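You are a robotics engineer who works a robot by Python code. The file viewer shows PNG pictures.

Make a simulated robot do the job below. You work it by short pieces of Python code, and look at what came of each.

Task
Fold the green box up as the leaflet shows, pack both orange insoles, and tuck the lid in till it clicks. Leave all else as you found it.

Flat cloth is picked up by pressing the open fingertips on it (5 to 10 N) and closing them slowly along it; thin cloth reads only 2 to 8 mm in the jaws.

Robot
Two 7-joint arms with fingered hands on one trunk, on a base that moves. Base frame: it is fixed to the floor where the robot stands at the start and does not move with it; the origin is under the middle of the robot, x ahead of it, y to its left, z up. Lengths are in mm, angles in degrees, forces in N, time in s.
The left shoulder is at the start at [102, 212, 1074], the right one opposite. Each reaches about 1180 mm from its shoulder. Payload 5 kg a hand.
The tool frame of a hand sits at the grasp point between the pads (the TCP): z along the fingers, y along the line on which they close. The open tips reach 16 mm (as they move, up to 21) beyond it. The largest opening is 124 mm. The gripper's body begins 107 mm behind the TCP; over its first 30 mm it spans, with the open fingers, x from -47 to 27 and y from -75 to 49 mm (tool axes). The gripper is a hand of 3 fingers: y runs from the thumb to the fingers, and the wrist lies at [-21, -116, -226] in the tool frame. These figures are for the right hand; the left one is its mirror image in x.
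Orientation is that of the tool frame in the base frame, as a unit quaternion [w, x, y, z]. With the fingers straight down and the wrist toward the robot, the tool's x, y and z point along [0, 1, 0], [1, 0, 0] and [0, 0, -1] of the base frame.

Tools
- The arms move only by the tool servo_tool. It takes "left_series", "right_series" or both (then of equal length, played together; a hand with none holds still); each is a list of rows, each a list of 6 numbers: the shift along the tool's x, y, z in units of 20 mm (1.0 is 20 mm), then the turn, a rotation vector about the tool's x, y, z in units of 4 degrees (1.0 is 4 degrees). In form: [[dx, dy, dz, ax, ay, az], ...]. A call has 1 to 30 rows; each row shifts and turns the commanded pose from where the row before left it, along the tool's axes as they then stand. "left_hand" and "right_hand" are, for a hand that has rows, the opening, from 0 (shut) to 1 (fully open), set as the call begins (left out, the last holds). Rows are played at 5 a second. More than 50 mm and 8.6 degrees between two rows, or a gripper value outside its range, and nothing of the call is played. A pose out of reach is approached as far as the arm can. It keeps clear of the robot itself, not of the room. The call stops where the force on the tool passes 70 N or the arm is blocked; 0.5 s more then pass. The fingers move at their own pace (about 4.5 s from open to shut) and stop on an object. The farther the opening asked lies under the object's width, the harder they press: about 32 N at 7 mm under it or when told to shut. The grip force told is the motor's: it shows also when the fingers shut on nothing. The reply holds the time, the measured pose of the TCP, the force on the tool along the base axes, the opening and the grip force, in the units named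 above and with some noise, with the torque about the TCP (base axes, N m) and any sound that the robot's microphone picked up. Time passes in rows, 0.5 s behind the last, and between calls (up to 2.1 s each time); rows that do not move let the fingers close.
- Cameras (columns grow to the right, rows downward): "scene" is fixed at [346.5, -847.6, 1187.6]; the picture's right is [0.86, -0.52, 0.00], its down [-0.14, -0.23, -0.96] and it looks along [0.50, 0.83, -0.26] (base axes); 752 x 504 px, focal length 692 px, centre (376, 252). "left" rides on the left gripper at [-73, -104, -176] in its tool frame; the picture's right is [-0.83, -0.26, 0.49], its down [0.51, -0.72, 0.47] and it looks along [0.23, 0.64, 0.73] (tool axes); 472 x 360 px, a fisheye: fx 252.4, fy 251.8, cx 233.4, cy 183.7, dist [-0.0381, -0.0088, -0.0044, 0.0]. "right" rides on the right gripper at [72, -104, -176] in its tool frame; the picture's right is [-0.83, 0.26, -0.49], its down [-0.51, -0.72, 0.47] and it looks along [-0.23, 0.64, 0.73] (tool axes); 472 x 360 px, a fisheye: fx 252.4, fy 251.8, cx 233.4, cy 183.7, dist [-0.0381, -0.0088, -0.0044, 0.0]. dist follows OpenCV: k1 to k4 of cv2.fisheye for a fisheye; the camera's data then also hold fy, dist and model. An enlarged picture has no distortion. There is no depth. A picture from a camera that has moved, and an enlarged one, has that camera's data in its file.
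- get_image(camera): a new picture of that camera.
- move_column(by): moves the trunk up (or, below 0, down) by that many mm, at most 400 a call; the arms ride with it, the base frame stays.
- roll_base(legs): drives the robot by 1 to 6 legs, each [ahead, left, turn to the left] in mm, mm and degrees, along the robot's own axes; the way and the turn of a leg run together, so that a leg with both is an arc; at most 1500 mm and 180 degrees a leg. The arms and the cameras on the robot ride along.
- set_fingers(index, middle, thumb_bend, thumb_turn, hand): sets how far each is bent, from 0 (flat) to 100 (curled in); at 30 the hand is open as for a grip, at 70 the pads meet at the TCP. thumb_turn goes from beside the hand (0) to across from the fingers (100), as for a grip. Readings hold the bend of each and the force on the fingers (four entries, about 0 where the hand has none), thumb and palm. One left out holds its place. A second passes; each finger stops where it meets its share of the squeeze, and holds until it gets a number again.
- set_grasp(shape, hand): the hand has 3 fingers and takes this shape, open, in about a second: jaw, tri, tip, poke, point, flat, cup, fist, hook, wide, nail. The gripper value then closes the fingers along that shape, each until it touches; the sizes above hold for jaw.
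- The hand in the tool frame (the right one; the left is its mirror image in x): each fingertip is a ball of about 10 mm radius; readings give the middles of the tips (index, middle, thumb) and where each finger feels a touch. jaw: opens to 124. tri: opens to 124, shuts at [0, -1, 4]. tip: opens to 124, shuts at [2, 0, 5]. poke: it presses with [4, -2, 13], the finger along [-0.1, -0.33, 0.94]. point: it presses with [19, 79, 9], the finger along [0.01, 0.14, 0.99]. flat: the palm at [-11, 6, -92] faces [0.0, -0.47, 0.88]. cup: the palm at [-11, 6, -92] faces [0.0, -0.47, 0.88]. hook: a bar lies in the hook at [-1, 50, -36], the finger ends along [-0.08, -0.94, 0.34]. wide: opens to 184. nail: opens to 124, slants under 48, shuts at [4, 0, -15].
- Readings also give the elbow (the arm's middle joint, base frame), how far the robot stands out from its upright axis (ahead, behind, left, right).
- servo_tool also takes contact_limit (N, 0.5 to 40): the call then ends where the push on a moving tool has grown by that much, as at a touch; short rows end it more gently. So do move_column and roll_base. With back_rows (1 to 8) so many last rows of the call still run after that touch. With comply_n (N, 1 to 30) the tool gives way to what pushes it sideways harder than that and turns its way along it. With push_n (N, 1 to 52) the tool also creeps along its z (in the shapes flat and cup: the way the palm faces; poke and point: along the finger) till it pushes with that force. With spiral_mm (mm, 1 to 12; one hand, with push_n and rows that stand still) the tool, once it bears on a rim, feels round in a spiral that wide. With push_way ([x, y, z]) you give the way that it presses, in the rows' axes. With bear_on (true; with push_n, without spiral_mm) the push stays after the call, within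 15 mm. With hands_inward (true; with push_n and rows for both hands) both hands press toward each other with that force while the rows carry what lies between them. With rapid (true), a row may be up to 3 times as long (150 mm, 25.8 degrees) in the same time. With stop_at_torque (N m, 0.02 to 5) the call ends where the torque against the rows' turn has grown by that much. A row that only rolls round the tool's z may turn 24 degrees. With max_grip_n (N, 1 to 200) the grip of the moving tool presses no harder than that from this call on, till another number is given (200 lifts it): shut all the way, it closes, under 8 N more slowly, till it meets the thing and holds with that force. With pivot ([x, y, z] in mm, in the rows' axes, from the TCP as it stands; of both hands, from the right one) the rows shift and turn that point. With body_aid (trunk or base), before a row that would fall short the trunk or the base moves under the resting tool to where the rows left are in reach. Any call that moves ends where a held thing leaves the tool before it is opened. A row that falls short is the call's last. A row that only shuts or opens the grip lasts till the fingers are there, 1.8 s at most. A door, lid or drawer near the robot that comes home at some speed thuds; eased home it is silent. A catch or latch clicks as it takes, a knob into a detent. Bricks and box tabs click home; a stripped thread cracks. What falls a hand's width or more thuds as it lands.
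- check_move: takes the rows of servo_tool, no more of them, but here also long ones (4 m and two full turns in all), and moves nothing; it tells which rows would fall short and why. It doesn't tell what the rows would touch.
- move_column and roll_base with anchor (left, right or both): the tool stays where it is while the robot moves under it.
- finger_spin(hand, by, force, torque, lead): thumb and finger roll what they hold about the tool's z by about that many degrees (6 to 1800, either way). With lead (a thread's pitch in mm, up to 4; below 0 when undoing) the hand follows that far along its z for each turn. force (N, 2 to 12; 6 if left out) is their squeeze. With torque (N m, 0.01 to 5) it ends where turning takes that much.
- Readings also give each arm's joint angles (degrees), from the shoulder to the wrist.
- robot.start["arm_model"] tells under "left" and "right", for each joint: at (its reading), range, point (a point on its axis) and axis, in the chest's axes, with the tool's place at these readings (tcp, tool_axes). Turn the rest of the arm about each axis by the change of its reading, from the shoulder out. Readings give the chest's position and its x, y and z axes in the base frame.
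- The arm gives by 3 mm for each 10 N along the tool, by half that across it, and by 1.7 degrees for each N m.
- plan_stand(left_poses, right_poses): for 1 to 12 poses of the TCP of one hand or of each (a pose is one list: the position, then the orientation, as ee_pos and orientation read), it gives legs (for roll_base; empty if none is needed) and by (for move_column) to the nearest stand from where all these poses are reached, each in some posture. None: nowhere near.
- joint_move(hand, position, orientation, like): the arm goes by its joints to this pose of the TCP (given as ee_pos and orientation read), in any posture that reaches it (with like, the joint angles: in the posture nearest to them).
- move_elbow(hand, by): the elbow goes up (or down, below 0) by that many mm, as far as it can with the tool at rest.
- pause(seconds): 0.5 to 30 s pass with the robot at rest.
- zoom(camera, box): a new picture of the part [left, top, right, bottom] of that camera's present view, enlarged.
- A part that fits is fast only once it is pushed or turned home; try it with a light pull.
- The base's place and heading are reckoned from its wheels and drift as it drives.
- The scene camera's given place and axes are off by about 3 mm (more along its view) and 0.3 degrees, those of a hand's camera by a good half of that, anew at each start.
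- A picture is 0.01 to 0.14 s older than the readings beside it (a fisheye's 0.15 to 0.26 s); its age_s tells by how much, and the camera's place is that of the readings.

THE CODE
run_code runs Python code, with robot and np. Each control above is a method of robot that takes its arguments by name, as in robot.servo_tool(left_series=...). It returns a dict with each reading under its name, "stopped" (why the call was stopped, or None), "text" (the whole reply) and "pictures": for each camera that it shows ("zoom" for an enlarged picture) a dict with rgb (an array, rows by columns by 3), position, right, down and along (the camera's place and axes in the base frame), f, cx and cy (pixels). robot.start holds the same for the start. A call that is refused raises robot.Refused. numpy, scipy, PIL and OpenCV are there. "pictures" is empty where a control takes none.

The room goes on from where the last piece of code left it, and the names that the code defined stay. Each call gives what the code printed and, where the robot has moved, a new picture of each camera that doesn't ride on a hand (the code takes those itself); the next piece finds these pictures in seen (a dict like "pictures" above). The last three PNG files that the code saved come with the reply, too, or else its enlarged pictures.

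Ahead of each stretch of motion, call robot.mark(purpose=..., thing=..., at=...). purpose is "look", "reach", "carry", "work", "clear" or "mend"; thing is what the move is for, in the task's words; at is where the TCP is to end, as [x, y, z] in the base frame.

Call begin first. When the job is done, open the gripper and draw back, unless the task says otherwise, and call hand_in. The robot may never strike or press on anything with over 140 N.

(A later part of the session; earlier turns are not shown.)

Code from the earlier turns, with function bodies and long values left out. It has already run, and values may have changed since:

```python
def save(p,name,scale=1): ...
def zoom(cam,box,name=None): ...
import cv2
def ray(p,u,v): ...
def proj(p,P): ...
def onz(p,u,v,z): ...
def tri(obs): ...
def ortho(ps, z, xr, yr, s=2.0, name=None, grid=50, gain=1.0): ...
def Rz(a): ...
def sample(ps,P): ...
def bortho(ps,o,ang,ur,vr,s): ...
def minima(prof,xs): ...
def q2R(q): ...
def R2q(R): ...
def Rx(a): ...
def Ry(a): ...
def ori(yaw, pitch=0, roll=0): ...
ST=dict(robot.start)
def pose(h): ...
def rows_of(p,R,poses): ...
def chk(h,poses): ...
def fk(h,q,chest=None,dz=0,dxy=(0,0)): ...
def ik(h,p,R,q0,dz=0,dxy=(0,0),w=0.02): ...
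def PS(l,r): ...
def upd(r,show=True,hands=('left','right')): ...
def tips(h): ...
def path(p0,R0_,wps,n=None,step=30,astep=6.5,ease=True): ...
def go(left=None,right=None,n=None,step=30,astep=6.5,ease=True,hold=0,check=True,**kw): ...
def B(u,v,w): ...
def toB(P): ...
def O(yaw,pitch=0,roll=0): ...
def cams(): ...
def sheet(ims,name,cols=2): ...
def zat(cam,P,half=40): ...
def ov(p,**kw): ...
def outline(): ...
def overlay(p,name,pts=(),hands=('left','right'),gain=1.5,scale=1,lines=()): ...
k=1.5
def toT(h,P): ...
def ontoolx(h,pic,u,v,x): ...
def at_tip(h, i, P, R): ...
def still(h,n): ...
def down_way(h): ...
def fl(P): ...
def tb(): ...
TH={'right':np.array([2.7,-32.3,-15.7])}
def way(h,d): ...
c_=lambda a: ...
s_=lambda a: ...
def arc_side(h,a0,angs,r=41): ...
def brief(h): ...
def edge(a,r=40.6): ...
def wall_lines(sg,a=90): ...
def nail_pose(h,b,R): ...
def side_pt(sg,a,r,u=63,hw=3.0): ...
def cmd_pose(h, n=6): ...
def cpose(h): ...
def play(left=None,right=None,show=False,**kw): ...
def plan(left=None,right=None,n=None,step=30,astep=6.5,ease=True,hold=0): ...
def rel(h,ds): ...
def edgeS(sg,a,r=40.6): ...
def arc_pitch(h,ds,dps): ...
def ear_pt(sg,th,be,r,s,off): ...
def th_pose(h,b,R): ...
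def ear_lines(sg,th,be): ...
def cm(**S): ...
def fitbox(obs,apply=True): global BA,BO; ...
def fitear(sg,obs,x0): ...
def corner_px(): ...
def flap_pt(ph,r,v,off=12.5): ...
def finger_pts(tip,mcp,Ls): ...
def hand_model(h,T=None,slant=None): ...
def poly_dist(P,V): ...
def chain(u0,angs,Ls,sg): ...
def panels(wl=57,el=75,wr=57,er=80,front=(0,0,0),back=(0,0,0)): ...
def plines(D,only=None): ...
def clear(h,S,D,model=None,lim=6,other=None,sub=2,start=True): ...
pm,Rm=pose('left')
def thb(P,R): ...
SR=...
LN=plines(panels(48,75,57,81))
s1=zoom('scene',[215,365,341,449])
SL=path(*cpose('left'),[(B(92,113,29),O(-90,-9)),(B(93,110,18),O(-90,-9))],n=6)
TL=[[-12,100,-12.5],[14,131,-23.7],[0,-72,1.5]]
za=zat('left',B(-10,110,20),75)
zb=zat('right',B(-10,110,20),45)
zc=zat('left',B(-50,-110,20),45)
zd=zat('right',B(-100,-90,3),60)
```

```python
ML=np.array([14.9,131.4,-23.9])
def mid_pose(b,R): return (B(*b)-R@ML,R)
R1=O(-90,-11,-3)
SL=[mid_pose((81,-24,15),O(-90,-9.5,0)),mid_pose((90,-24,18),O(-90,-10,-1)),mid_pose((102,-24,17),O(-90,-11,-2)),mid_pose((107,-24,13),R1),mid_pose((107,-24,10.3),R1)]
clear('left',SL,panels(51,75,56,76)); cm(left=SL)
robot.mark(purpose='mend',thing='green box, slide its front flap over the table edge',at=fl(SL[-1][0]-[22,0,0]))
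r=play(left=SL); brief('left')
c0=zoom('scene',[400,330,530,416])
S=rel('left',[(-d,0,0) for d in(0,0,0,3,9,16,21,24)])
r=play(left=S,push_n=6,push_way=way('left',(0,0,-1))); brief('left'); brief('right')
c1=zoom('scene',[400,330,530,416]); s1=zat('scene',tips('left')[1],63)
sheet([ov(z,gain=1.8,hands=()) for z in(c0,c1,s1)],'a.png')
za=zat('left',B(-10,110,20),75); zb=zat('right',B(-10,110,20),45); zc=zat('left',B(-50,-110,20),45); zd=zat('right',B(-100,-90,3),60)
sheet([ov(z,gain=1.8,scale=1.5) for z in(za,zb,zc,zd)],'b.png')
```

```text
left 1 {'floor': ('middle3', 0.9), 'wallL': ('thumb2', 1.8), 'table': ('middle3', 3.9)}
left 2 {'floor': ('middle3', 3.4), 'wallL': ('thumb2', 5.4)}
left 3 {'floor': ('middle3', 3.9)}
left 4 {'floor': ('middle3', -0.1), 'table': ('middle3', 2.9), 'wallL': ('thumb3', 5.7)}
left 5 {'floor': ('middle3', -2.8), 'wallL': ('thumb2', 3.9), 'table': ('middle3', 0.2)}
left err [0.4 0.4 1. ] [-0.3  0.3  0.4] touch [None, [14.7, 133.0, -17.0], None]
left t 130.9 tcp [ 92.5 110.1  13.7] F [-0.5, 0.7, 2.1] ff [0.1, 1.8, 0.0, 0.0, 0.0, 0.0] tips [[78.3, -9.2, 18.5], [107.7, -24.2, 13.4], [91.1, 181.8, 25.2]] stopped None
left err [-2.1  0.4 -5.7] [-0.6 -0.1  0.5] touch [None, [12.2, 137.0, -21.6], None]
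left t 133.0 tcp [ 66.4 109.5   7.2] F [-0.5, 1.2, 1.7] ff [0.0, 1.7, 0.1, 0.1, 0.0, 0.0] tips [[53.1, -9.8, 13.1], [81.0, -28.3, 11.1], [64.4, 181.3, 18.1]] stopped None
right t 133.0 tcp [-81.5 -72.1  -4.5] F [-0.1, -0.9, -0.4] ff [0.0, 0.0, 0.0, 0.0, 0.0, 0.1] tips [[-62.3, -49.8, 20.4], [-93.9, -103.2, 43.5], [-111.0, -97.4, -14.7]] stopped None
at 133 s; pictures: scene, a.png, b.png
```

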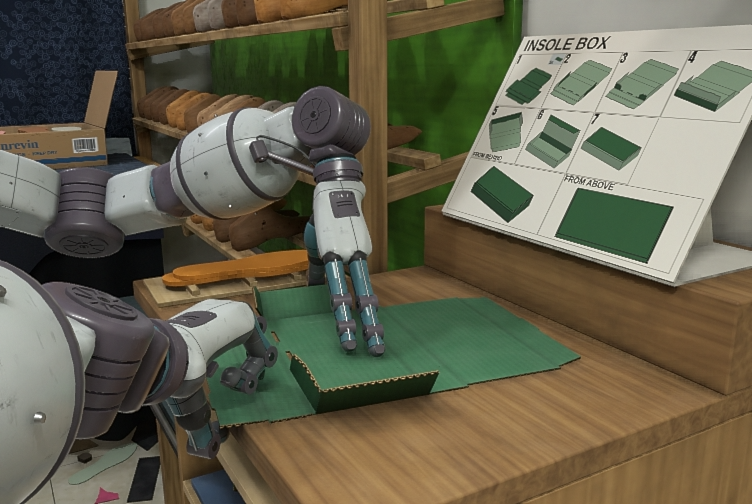

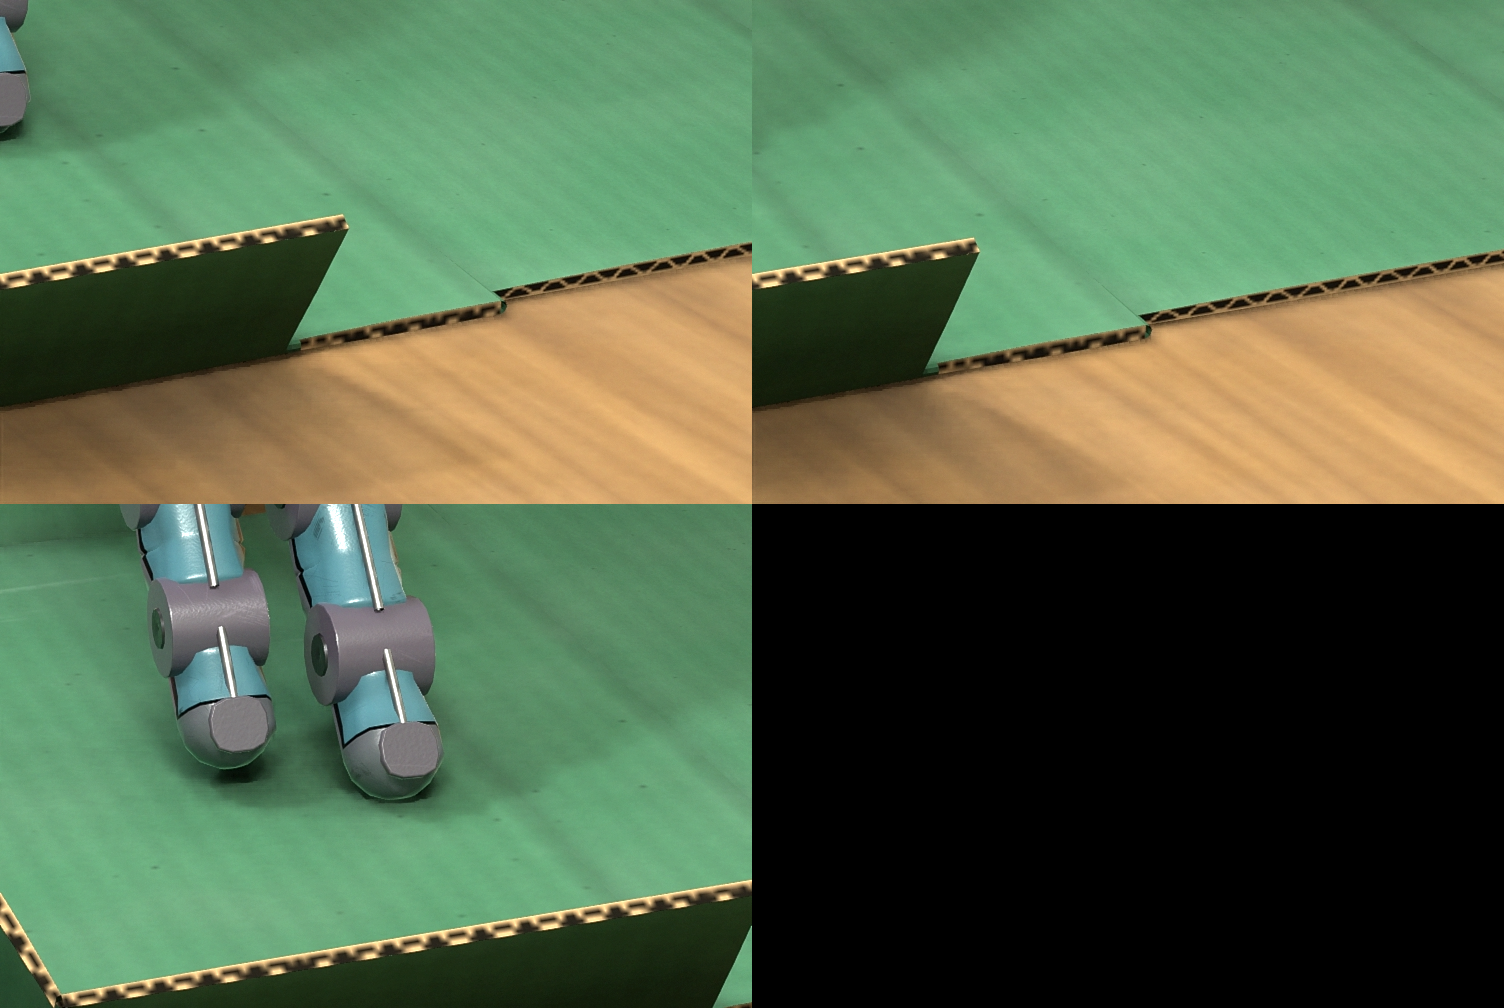

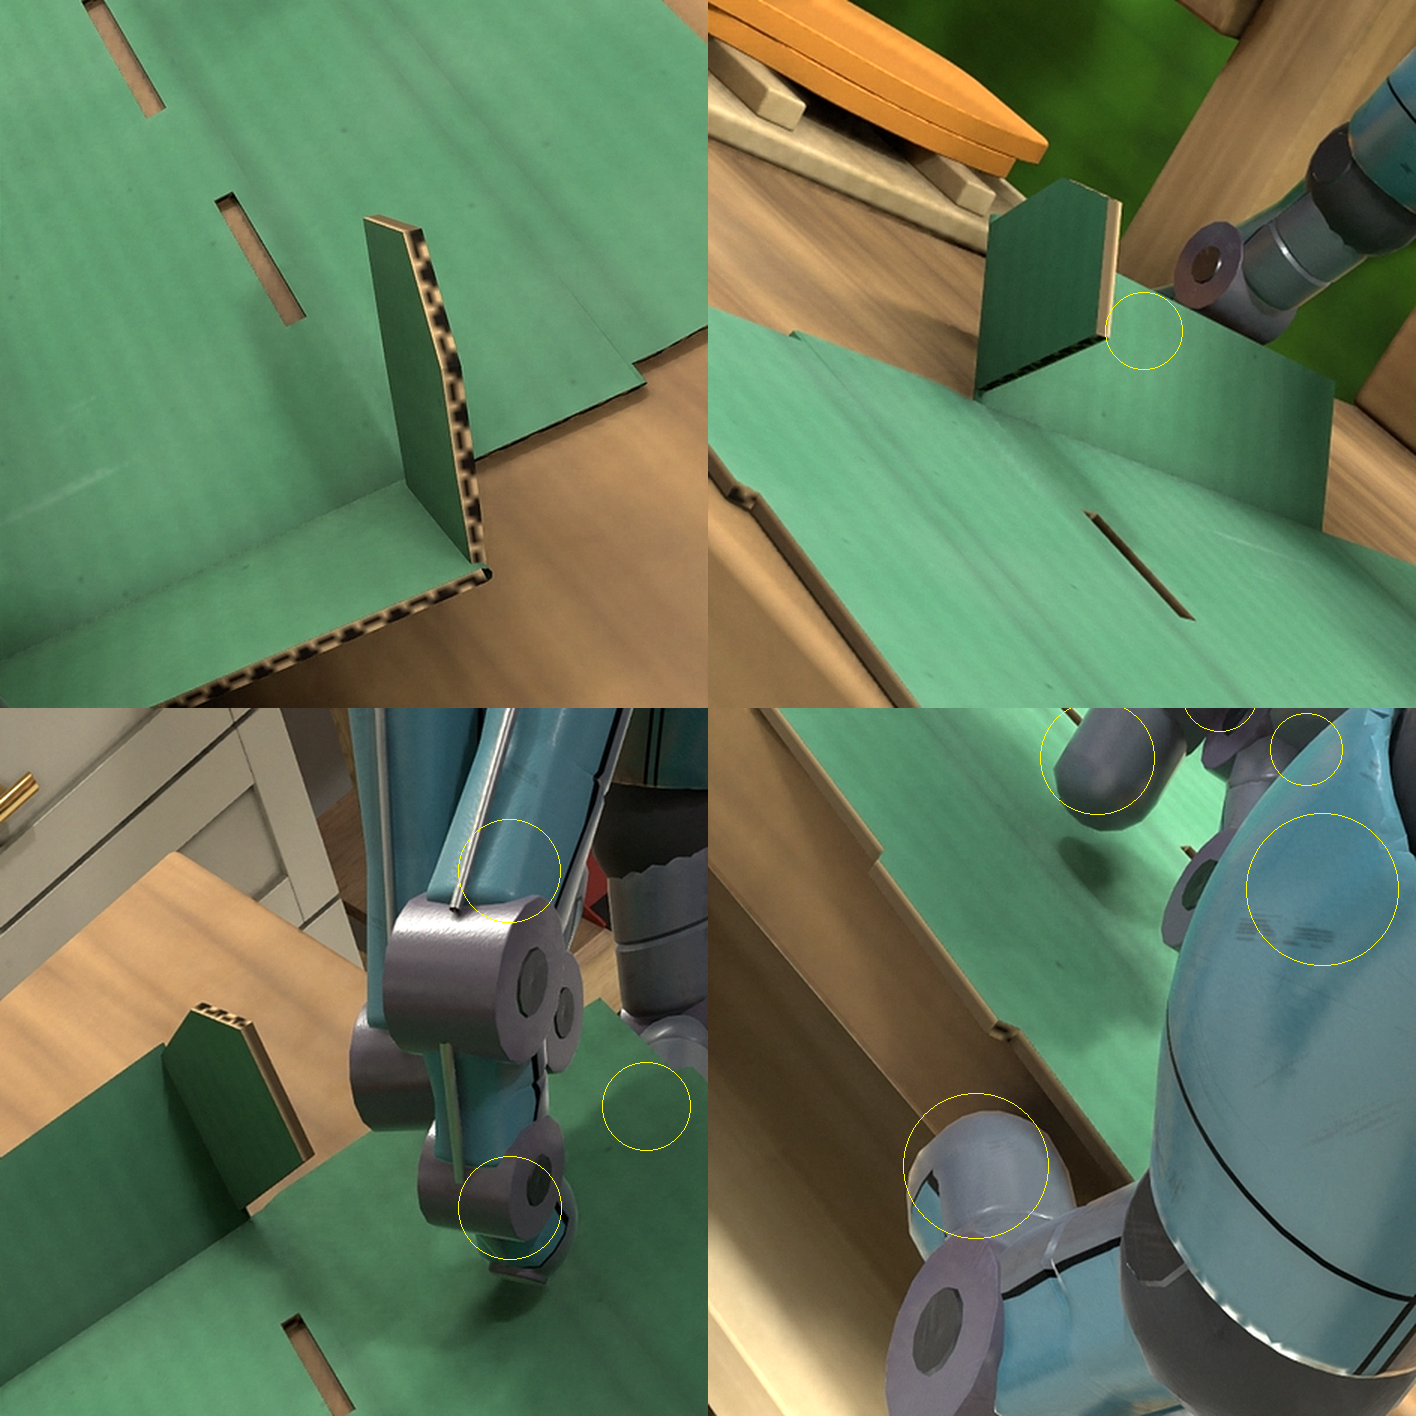

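```python
fitbox([(za,647/k,382/k,(-40.5,132.5,3)),(za,260/k,259/k,(7.6,72.5,3)),(zb,87/k,331/k,(-40.5,132.5,3)),(zb,431/k,566/k,(7.6,72.5,3)),(zc,598/k,289/k,(-87,-126.5,3.5)),(zc,291/k,610/k,(7.6,-90.5,3)),(zd,309/k,320/k,(-87,-90.5,3.5))]); tb()
t=toB(pose('left')[0]); print(t)
SL=[(B(t[0],t[1],t[2]+6),O(-89,-11,-2.5)),(B(t[0],t[1],t[2]+17),O(-89,-10,-2)),(B(t[0]-1,t[1]-1,33),O(-90,-9,-1)),(B(88,105,35),O(-90,-8))]+[(B(88,104,35),O(-90,-8))]*5+[(B(88,104,32),O(-90,-8))]
TJ=robot.start['left_fingertips']
clear('left',SL[2:],panels(51,75,56,76),model=hand_model('left',TJ),start=False); cm(left=SL)
robot.mark(purpose='reach',thing='green box, floor (to hold it down)',at=fl(SL[-1][0]))
r=play(left=SL,left_hand=1.0); brief('left'); print(ST['left_bend'],ST['left_fingertips'])
c2=zoom('scene',[400,330,530,416]); moved=np.abs(cv2.blur(c2['rgb'],(5,5)).astype(int)-cv2.blur(c1['rgb'],(5,5)))[230:420].max(-1); print('changed px',(moved>25).sum())
if (moved>25).sum()<800 and max(ST['left_finger forces'])<1:
    robot.mark(purpose='work',thing='green box, hold its floor down',at=fl(B(88,104,26)))
    r=upd(robot.servo_tool(left_series=still('left',6),push_n=24,push_way=way('left',(0,0,-1)),bear_on=True),False); brief('left'); brief('right')
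za=zat('left',B(10,110,20),75); zc=zat('left',B(-30,-110,20),45)
sheet([ov(z,gain=1.8,scale=1.5,lines=plines(panels(51,75,56,76))) for z in(za,zc)],'b.png')
```

```text
fit [ 628.48 -167.62  -11.36] [2.6 3.3 2.9 4.  3.7 3.7 4.6]
left tips(box) [[75.5, -11.9, 13.1], [103.8, -29.7, 11.1], [82.1, 179.5, 18.1]]
right tips(box) [[-38.9, -54.7, 20.4], [-69.2, -108.8, 43.5], [-86.4, -103.5, -14.7]]
[ 85.87061038 107.75066778   7.2       ]
left 0 {'floor': ('middleN', 1.1), 'table': ('middleN', 4.1)}
left 1 {'floor': ('middleN', 2.9), 'table': ('middleN', 5.9)}
left 2 {'floor': ('middleN', 4.7)}
left 3 {'floor': ('middleN', 4.7)}
left 4 {'floor': ('middleN', 4.7)}
left 5 {'floor': ('middleN', 4.7)}
left 6 {'floor': ('middleN', 4.7)}
left 7 {'floor': ('middleN', 1.7), 'table': ('middleN', 4.7)}
left err [-0.3 -1.1 -0.5] [-0.2  0.1  0.2] touch None
left t 135.6 tcp [ 87.9 102.8  31.5] F [1.0, -0.1, 0.7] ff [0.0, 0.0, 0.0, 0.1, 0.0, 0.0] tips [[79.1, 32.0, 18.1], [102.5, 32.6, 16.8], [88.1, 176.5, 39.3]] stopped None
[31.0, 30.0, 33.0, 97.0] [[-9.0, 72.0, 3.6], [14.4, 71.7, 5.0], [0.5, -74.0, 2.3]]
changed px 38638
at 136 s; pictures: scene, b.png
```

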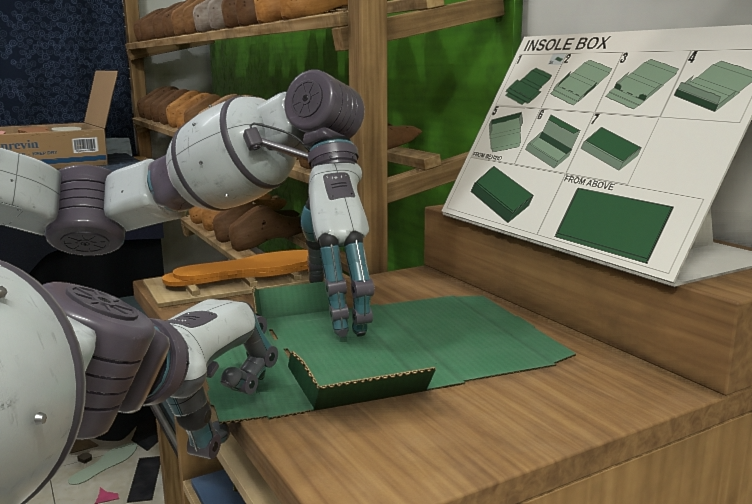

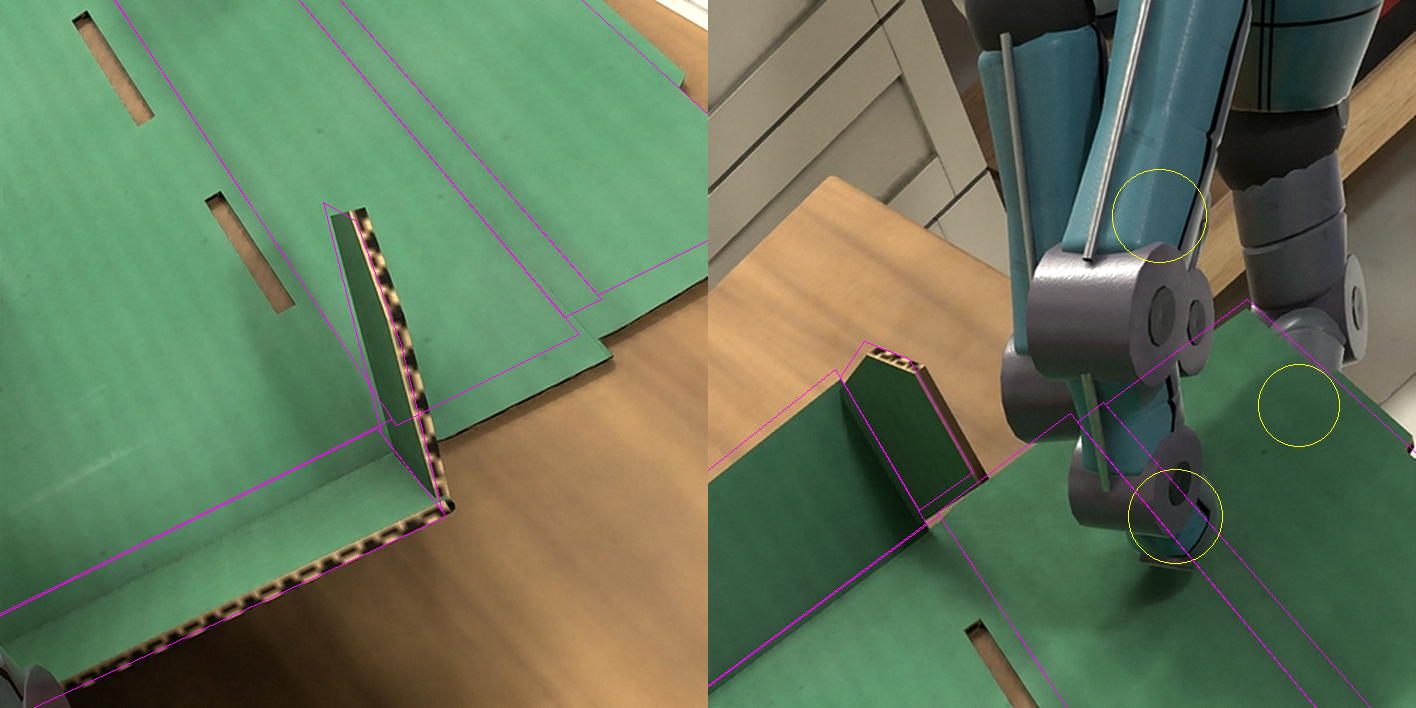

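```python
zb=zat('right',B(0,110,20),50); zd=zat('right',B(-80,-90,3),60)
sheet([ov(z,gain=1.8,scale=1.5) for z in(zb,zd)],'a.png')
fitbox([(za,613/k,356/k,(-40.5,132.5,3)),(za,286/k,309/k,(7.6,90.8,3)),(za,212/k,196/k,(7.6,54.2,3)),(za,146/k,121/k,(11.5,23,3)),(za,80/k,15/k,(11.5,-23,3)),(zc,543/k,308/k,(-87,-126.5,3.5)),(zc,264/k,624/k,(7.6,-90.8,3))]); tb()
```

```text
fit [ 629.21 -161.38  -10.97] [1.1 0.4 0.2 0.3 0.8 0.1 1.2]
left tips(box) [[79.8, 25.2, 18.1], [103.2, 25.6, 16.8], [89.8, 169.6, 39.3]]
right tips(box) [[-38.5, -60.9, 20.4], [-69.2, -114.9, 43.5], [-86.4, -109.4, -14.7]]
at 138 s; pictures: a.png
```

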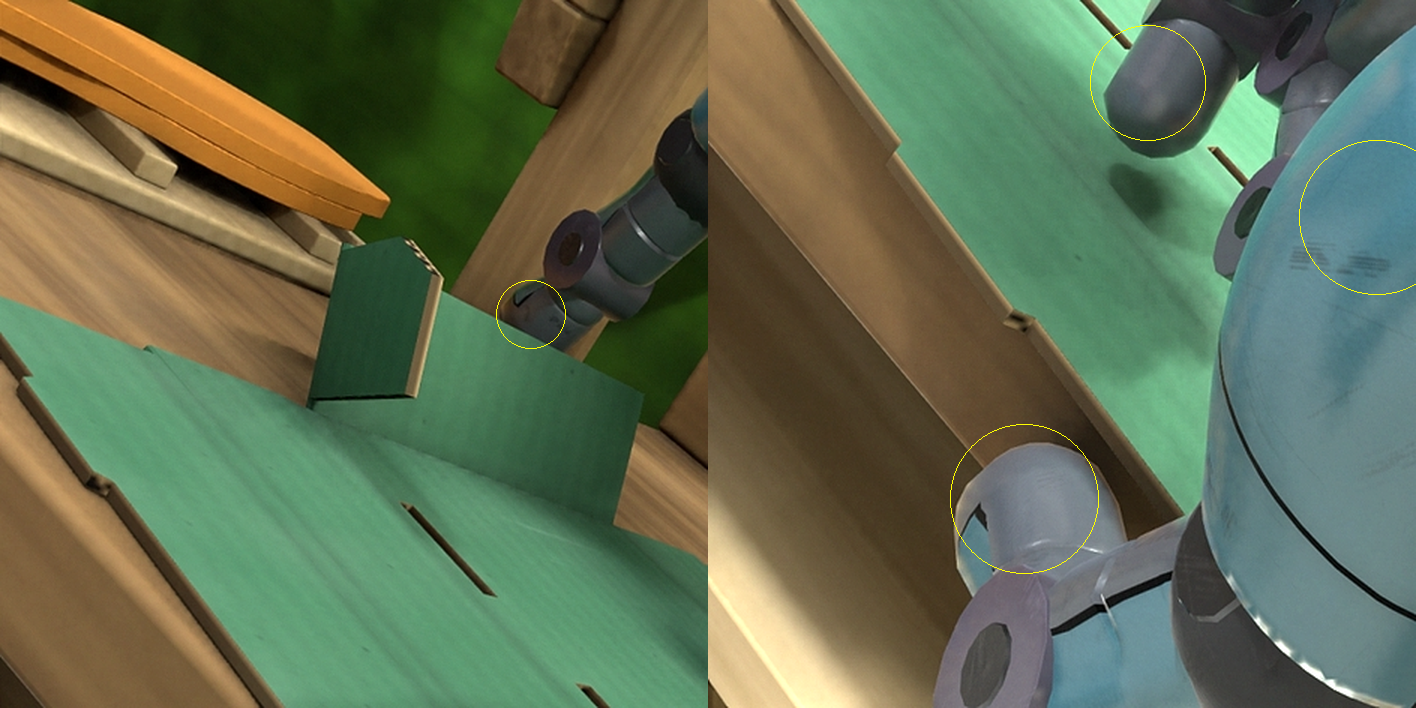

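```python
robot.mark(purpose='work',thing='green box, hold its floor down',at=fl(B(88,96,26)))
r=upd(robot.servo_tool(left_series=still('left',7),push_n=24,push_way=way('left',(0,0,-1)),bear_on=True),False); brief('left'); brief('right')
seq=[(2,84.5,-109,46,29),(7,84,-109,45,28),(13,83,-109,44,27),(20,82,-109,42,25),(28,81,-109,39,23),(36,80,-109,35,20),(44,79,-109,30,17),(52,78,-109,24,14),(60,77,-110,17,11),(67,76,-110,10,9),(73,75.5,-111,4,7),(77,75,-111,0,6)]
S=[th_pose('right',flap_pt(ph,r_,v),O(y,pt)) for ph,r_,v,y,pt in seq]
clear('right',S,[panels(60,75,56,76,front=(q[0],0,0)) for q in seq]); cm(right=S)
```

```text
left t 139.4 tcp [89.1 95.8 25.4] F [-0.9, 4.7, 23.5] ff [0.0, 23.3, 0.1, 0.1, 0.0, 0.1] tips [[79.8, 24.4, 15.4], [104.8, 25.7, 15.7], [90.0, 169.7, 29.6]] stopped None
right t 139.4 tcp [-58.8 -83.6  -3.8] F [-0.8, 0.0, -1.3] ff [0.1, 0.0, 0.0, 0.0, 0.0, 0.0] tips [[-40.0, -61.0, 21.2], [-70.7, -114.9, 44.2], [-87.8, -109.5, -14.0]] stopped None
right 1 {'inner': ('thumb3', 1.6), 'table': ('thumb3', 5.8)}
right 2 {'inner': ('thumb3', 1.8), 'table': ('thumb3', 5.8)}
right 3 {'inner': ('thumb3', 1.9), 'table': ('thumbN', 5.0)}
right 4 {'inner': ('thumb3', 2.1)}
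right 5 {'inner': ('thumb3', 2.2)}
right 6 {'inner': ('thumb3', 2.3)}
right 7 {'inner': ('thumb3', 2.4)}
right 8 {'inner': ('thumb3', 2.4)}
right 9 {'inner': ('thumb3', 2.3)}
right 10 {'inner': ('thumb3', 2.2)}
right 11 {'inner': ('thumb3', 2.0)}
right 12 {'inner': ('thumb3', 1.9)}
at 140 s; pictures: scene
```

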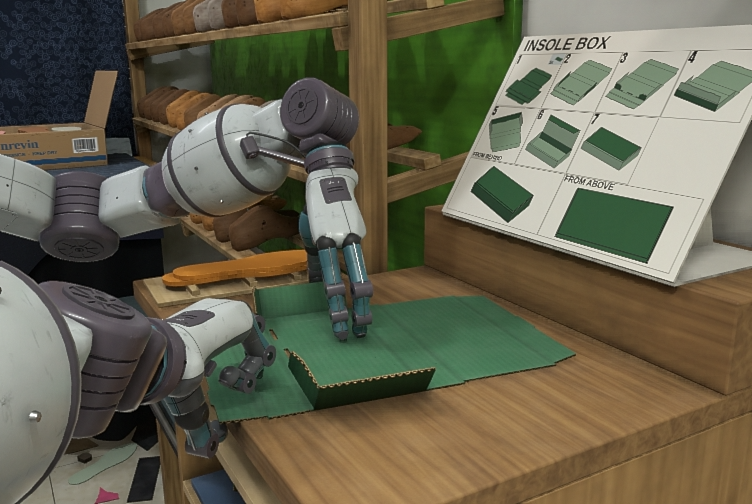

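```python
robot.mark(purpose='work',thing='green box, front wall',at=fl(S[-1][0]))
r=play(right=S); brief('right'); brief('left'); print(ST['right_fingertips'])
def look(D,tag=''):
    global s1,za,zb,zc,zd
    LN=plines(D,('wallL','wallR','earL','earR','outer','strip','inner'))
    s1=zat('scene',B(10,-110,45),95); overlay(s1,'a.png',scale=1.5,gain=1.8,lines=LN)
    za=zat('left',B(10,110,35),75); zb=zat('right',B(0,100,40),55); zc=zat('left',B(20,-110,45),50); zd=zat('right',B(0,-100,45),70)
    sheet([ov(z,gain=1.8,scale=1.5,lines=LN) for z in(za,zb,zc,zd)],'b.png')
look(panels(60,80,56,80,front=(70,5,5)))
```

```text
right err [-3.5  4.1  0.8] [0.4 0.4 0.3] touch [None, None, [1.7, -30.3, -10.9]]
right t 142.5 tcp [   4.7 -108.8   65.7] F [-2.9, 1.5, -0.2] ff [0.1, 0.0, 0.0, 0.1, 2.7, 0.0] tips [[41.6, -106.5, 76.8], [-4.2, -122.7, 121.8], [-34.9, -108.4, 72.2]] stopped None
left t 142.5 tcp [88.9 96.4 25.3] F [0.7, 6.5, 23.0] ff [0.1, 23.6, 0.0, 0.1, 0.0, 0.1] tips [[79.6, 24.9, 15.7], [103.8, 25.4, 14.5], [89.7, 170.3, 29.1]] stopped None
[[2.2, 37.8, -7.5], [-13.5, -3.5, -56.8], [0.7, -38.8, -10.3]]
at 143 s; pictures: scene, a.png, b.png
```

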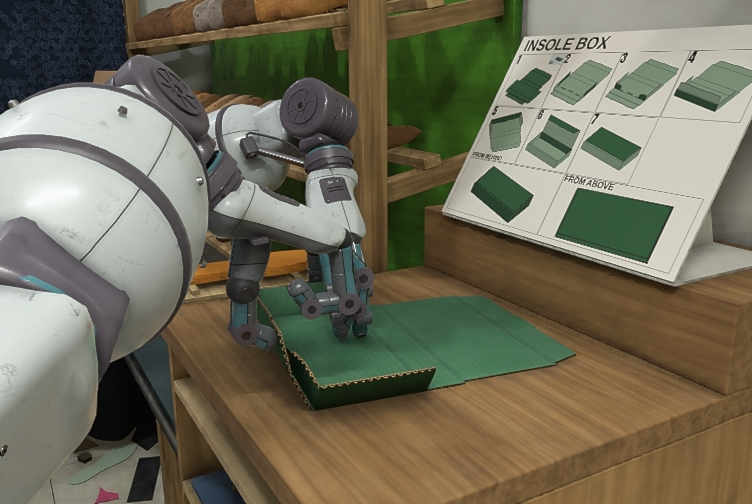

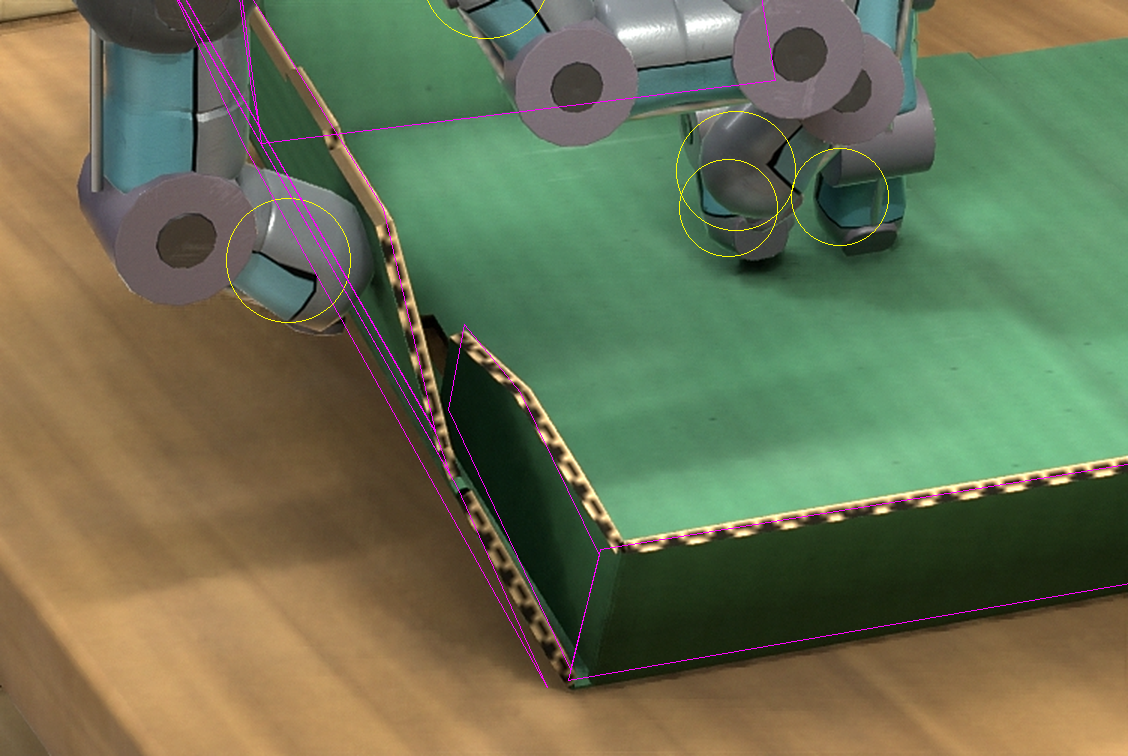

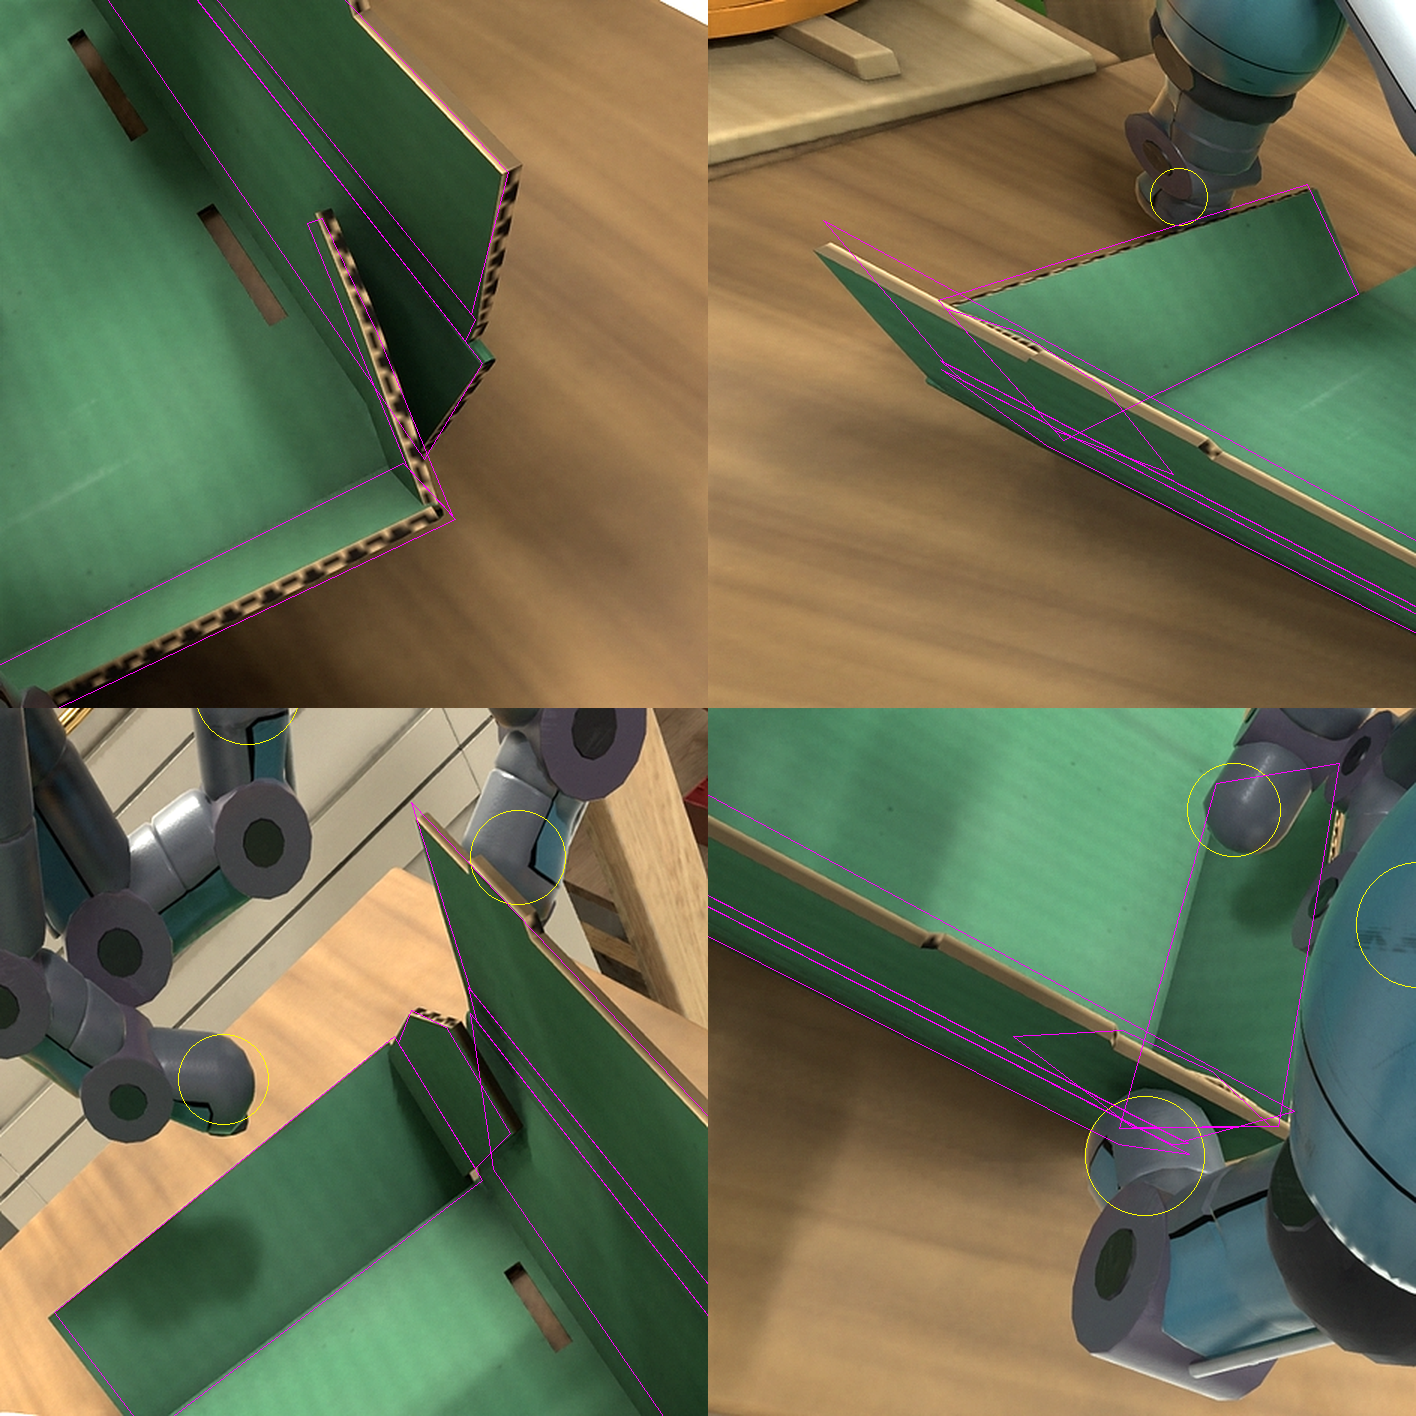

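```python
robot.mark(purpose='work',thing='green box, left side wall (hold upright)',at=fl(pose('left')[0]))
r=upd(robot.set_fingers(thumb_bend=44,hand='left'),False); brief('left'); brief('right'); print(r.get('left_touch'),ST['left_bend'],ST['left_fingertips'],r.get('left_still pressing with'))
look(panels(88,85,56,80,front=(69,5,5)))
```

```text
left t 144.4 tcp [88.5 95.2 25.9] F [1.6, 7.6, 23.2] ff [0.1, 23.1, 0.0, 0.1, 1.8, 0.1] tips [[79.2, 23.8, 16.3], [103.5, 24.2, 15.1], [83.6, 139.3, 27.3]] stopped None
right t 144.4 tcp [   5.2 -109.    65.8] F [-2.7, 0.6, -0.9] ff [0.0, 0.0, 0.0, 0.1, 2.6, 0.0] tips [[42.1, -106.6, 76.9], [-3.6, -122.6, 122.0], [-34.2, -106.6, 71.5]] stopped None
[None, [10.1, 75.1, 15.2], [-5.3, -34.1, 0.9]] [31.0, 30.0, 50.0, 97.0] [[-9.0, 72.0, 3.6], [15.2, 71.5, 5.2], [-5.1, -44.1, 2.1]] None
at 144 s; pictures: scene, a.png, b.png
```

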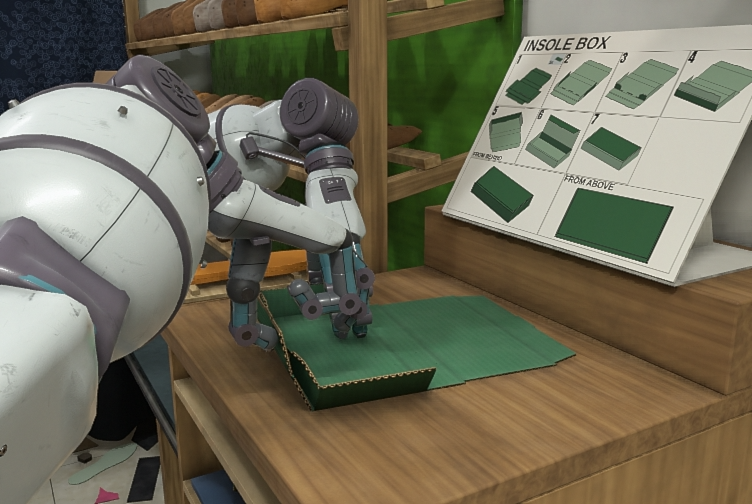

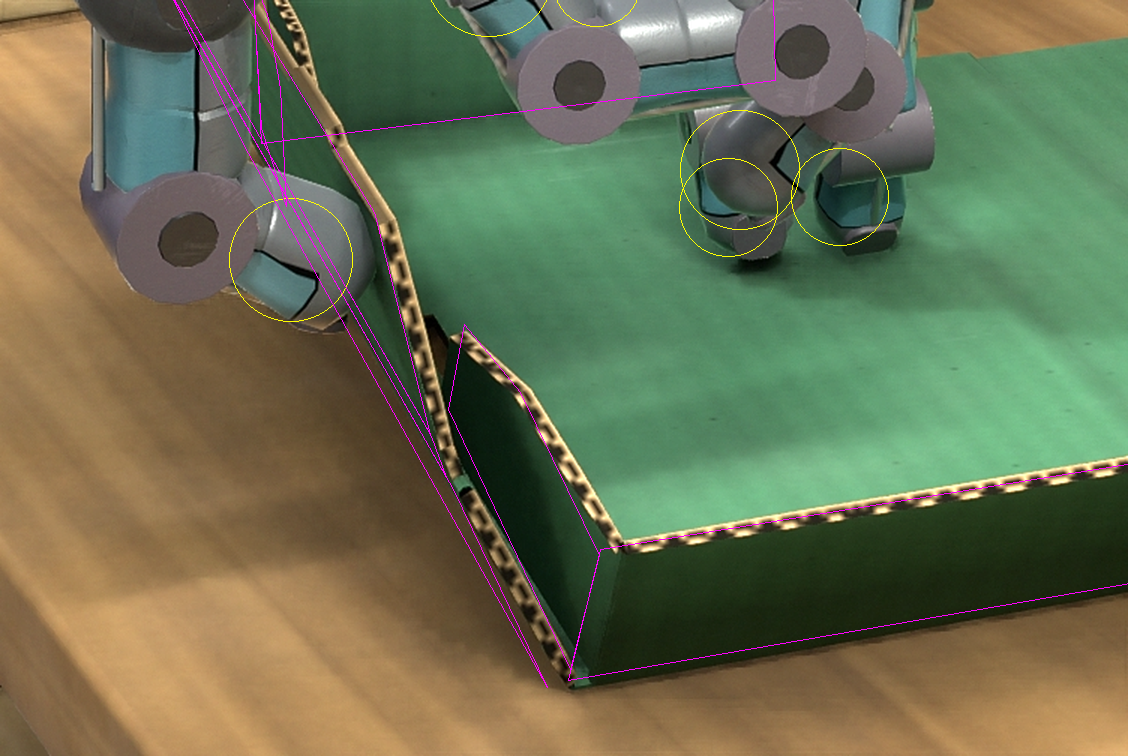

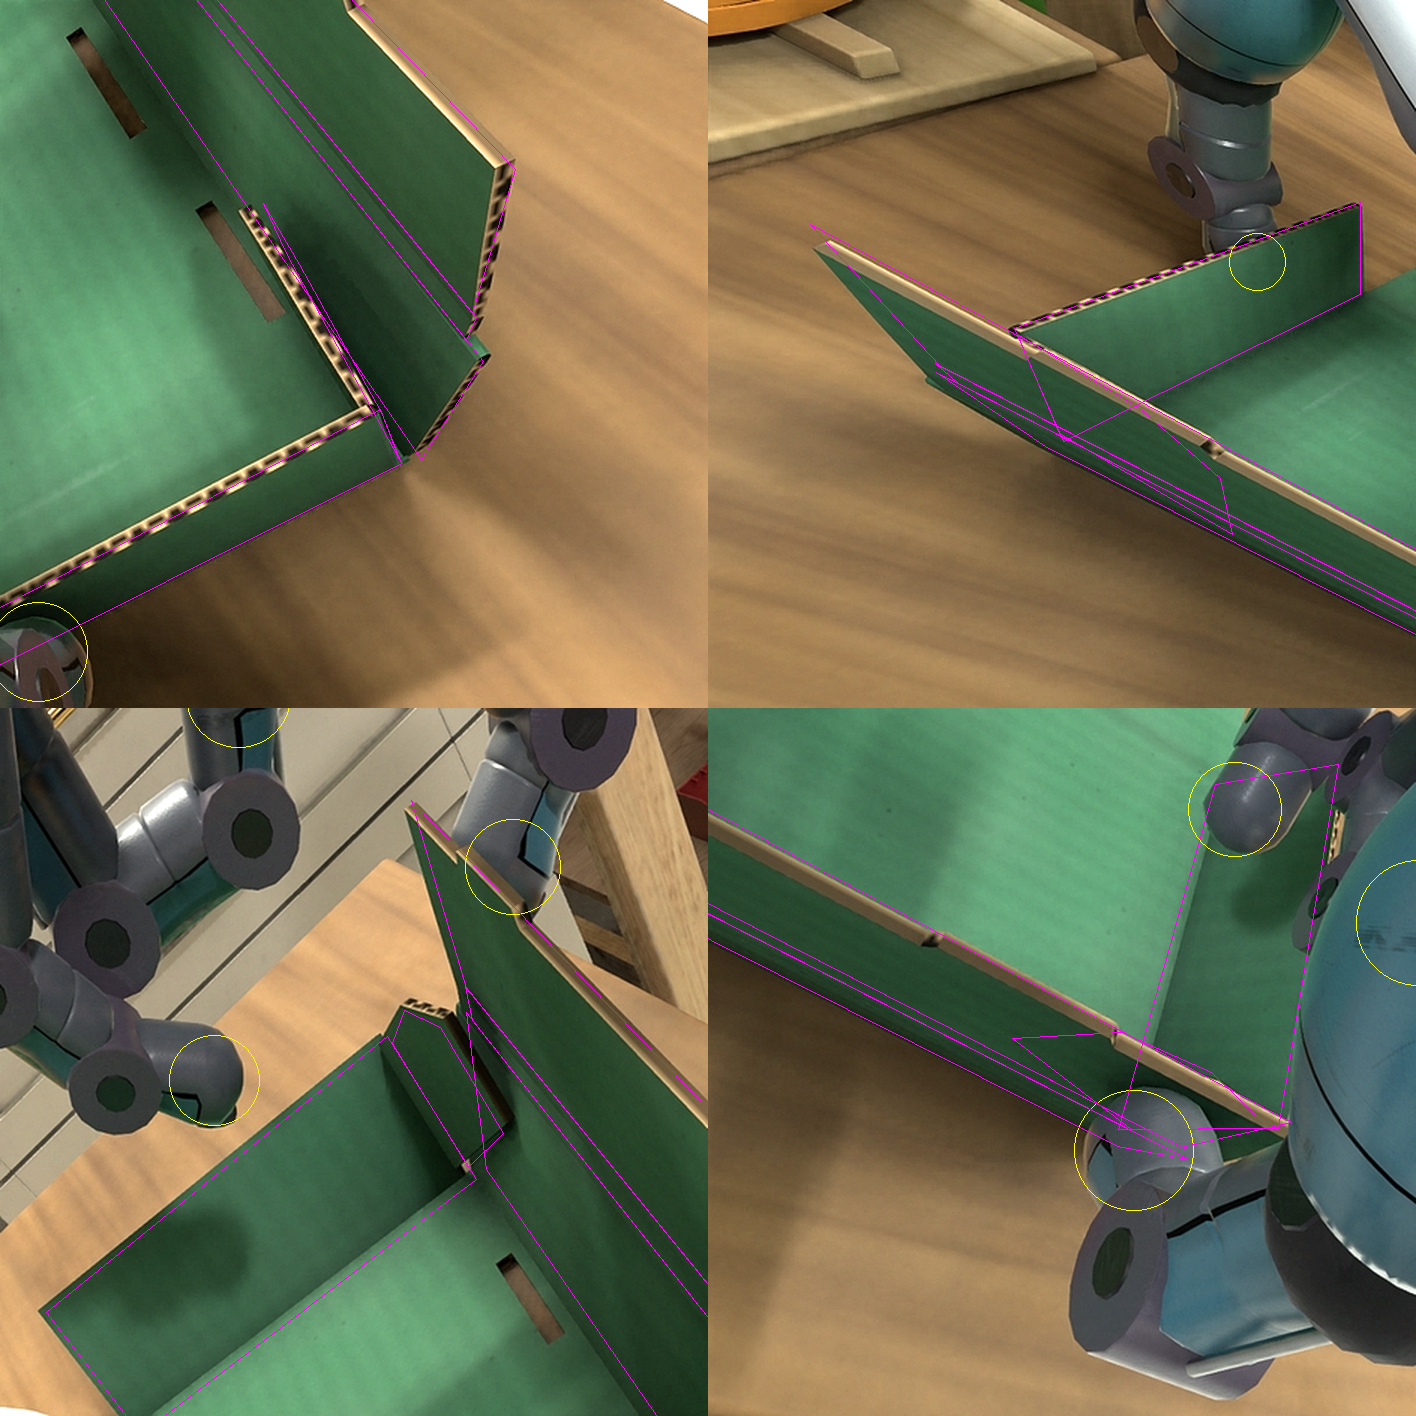

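```python
def fr(psi,f=0.55): t=90-psi; return (90,t*f,t*(1-f))
def inner_pt(psi,r,v,off=12.5,f=0.55):
    P=chain(0,fr(psi,f),[40.5,7.8,r],-1)[-1]; return (P[0]-off*s_(psi),v,P[1]+off*c_(psi))
TH['right']=np.array([1,-38.3,-10.3])
seqA=[(flap_pt(84,75,-112),-7,3,(77,5,5)),(flap_pt(91,75,-113),-14,0,(84,5,5)),(inner_pt(78,27,-114),-22,-4,fr(78)),(inner_pt(68,27,-115),-30,-8,fr(68)),(inner_pt(60,27,-115),-36,-11,fr(60))]
seqB=[(inner_pt(52,27,-115),-43,-14,fr(52)),(inner_pt(44,27,-115),-49,-18,fr(44)),(inner_pt(37,27,-115),-51,-22,fr(37)),(inner_pt(31,27,-115),-50,-25,fr(31)),(inner_pt(27,27,-115),-43,-25,fr(27)),(inner_pt(24,27,-115),-35,-24,fr(24)),(inner_pt(22,27,-115),-27,-23,fr(22)),(inner_pt(20,27,-115),-21,-22,fr(20))]
SA=[th_pose('right',b,O(y,pt)) for b,y,pt,_ in seqA]; SB=[th_pose('right',b,O(y,pt)) for b,y,pt,_ in seqB]
clear('right',SA+SB,[panels(89,90,56,90,front=q[3]) for q in seqA+seqB]); cm(right=SA+SB)
for p,R in SA+SB: print(toB(p+R@TH['right']).round(0),toB(p+R@np.array(ST['right_fingertips'][0])).round(0))
```

```text
right 1 {'inner': ('thumb3', -3.6)}
right 2 {'inner': ('thumb3', -3.9)}
right 3 {'inner': ('thumb3', -0.3)}
right 4 {'inner': ('thumb3', -0.6)}
right 5 {'inner': ('thumb3', -0.8)}
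right 6 {'inner': ('thumbN', -1.1)}
right 7 {'wallR': ('indexN', 5.4), 'inner': ('thumbN', -2.0)}
right 8 {'wallR': ('indexN', 3.9), 'inner': ('thumbN', -2.3)}
right 9 {'wallR': ('index3', 0.8), 'inner': ('thumbN', -2.5)}
right 10 {'wallR': ('index3', -5.1), 'inner': ('thumbN', -2.4)}
right 11 {'wallR': ('index3', -9.1), 'inner': ('thumbN', -2.4)}
right 12 {'wallR': ('index2', -6.6), 'inner': ('thumbN', -2.4)}
right 13 {'wallR': ('index2', -1.2), 'inner': ('thumbN', -2.4)}
[ -20. -112.   75.] [  55. -120.   76.]
[ -11. -113.   77.] [  63. -130.   74.]
[  -6. -114.   79.] [  65. -141.   71.]
[   0. -115.   79.] [  66. -151.   66.]
[   5. -115.   79.] [  66. -158.   62.]
[  10. -115.   78.] [  64. -164.   57.]
[  14. -115.   77.] [  62. -168.   51.]
[  18. -115.   75.] [  63. -168.   44.]
[  21. -115.   73.] [  65. -166.   39.]
[  23. -115.   72.] [  73. -160.   37.]
[  24. -115.   71.] [  81. -153.   37.]
[  25. -115.   70.] [  87. -145.   38.]
[  26. -115.   69.] [  91. -139.   38.]
at 144 s; pictures: scene
```

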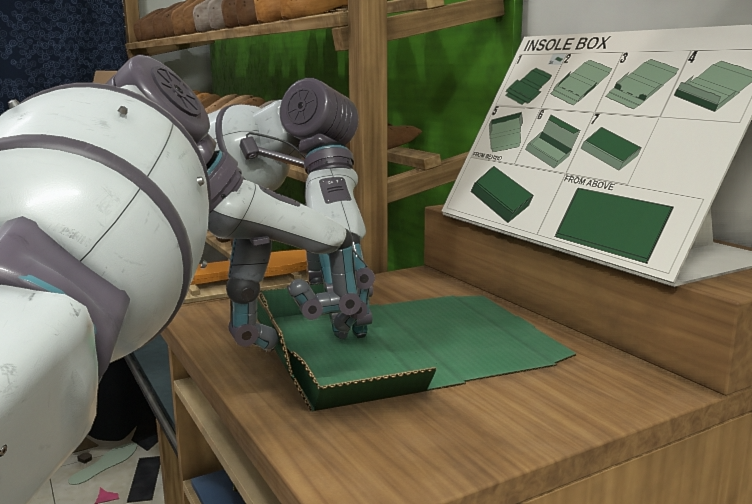

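```python
robot.mark(purpose='work',thing='green box, inner front wall',at=fl(SA[-1][0]))
r=play(right=SA); brief('right'); brief('left'); print(ST['right_fingertips'])
look(panels(89,90,56,92,front=fr(65)))
```

```text
Traceback (most recent call last):
  File "code79", line 3, in <module>
    r=play(right=SA); brief('right'); brief('left'); print(ST['right_fingertips'])
  File "code37", line 13, in play
    r=robot.servo_tool(**args,**kw); upd(r,show)
Refused: row 3 steps farther than a row can; nothing moved
at 144 s; pictures: scene
```

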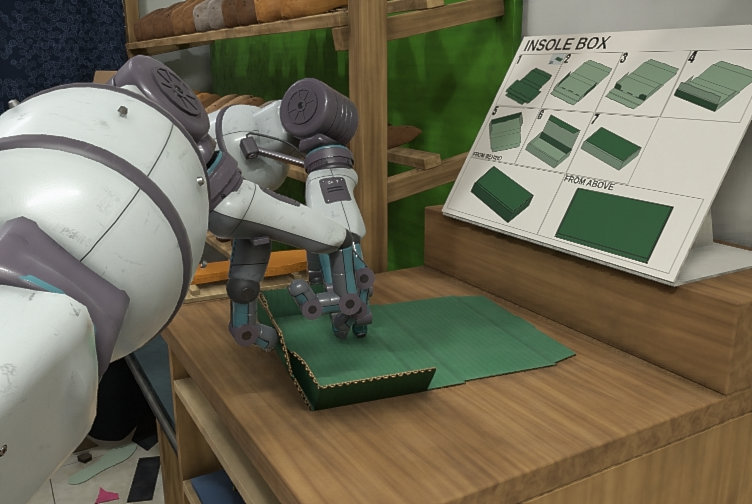

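```python
S=path(*cpose('right'),SA,n=7)
r=play(right=S); brief('right'); brief('left'); print(ST['right_fingertips'])
look(panels(89,90,56,92,front=fr(65)))
```

```text
right err [-1.7  0.8  1.7] [-0.4 -0.4 -0.1] touch [None, None, [4.7, -30.7, -9.0]]
right t 146.3 tcp [  31.3 -136.3   63.4] F [-3.7, 2.4, 0.3] ff [0.0, 0.1, 0.0, 0.0, 4.1, 0.1] tips [[63.7, -157.1, 63.9], [28.9, -151.2, 119.9], [1.4, -115.5, 80.3]] stopped None
left t 146.3 tcp [89.8 95.5 25.4] F [1.9, 5.7, 23.0] ff [0.0, 22.6, 0.1, 0.0, 0.7, 0.1] tips [[80.8, 24.1, 15.3], [104.8, 22.4, 16.0], [85.3, 139.2, 26.3]] stopped None
[[2.2, 37.8, -7.5], [-13.5, -3.5, -56.8], [-0.8, -38.8, -10.0]]
at 146 s; pictures: scene, a.png, b.png
```

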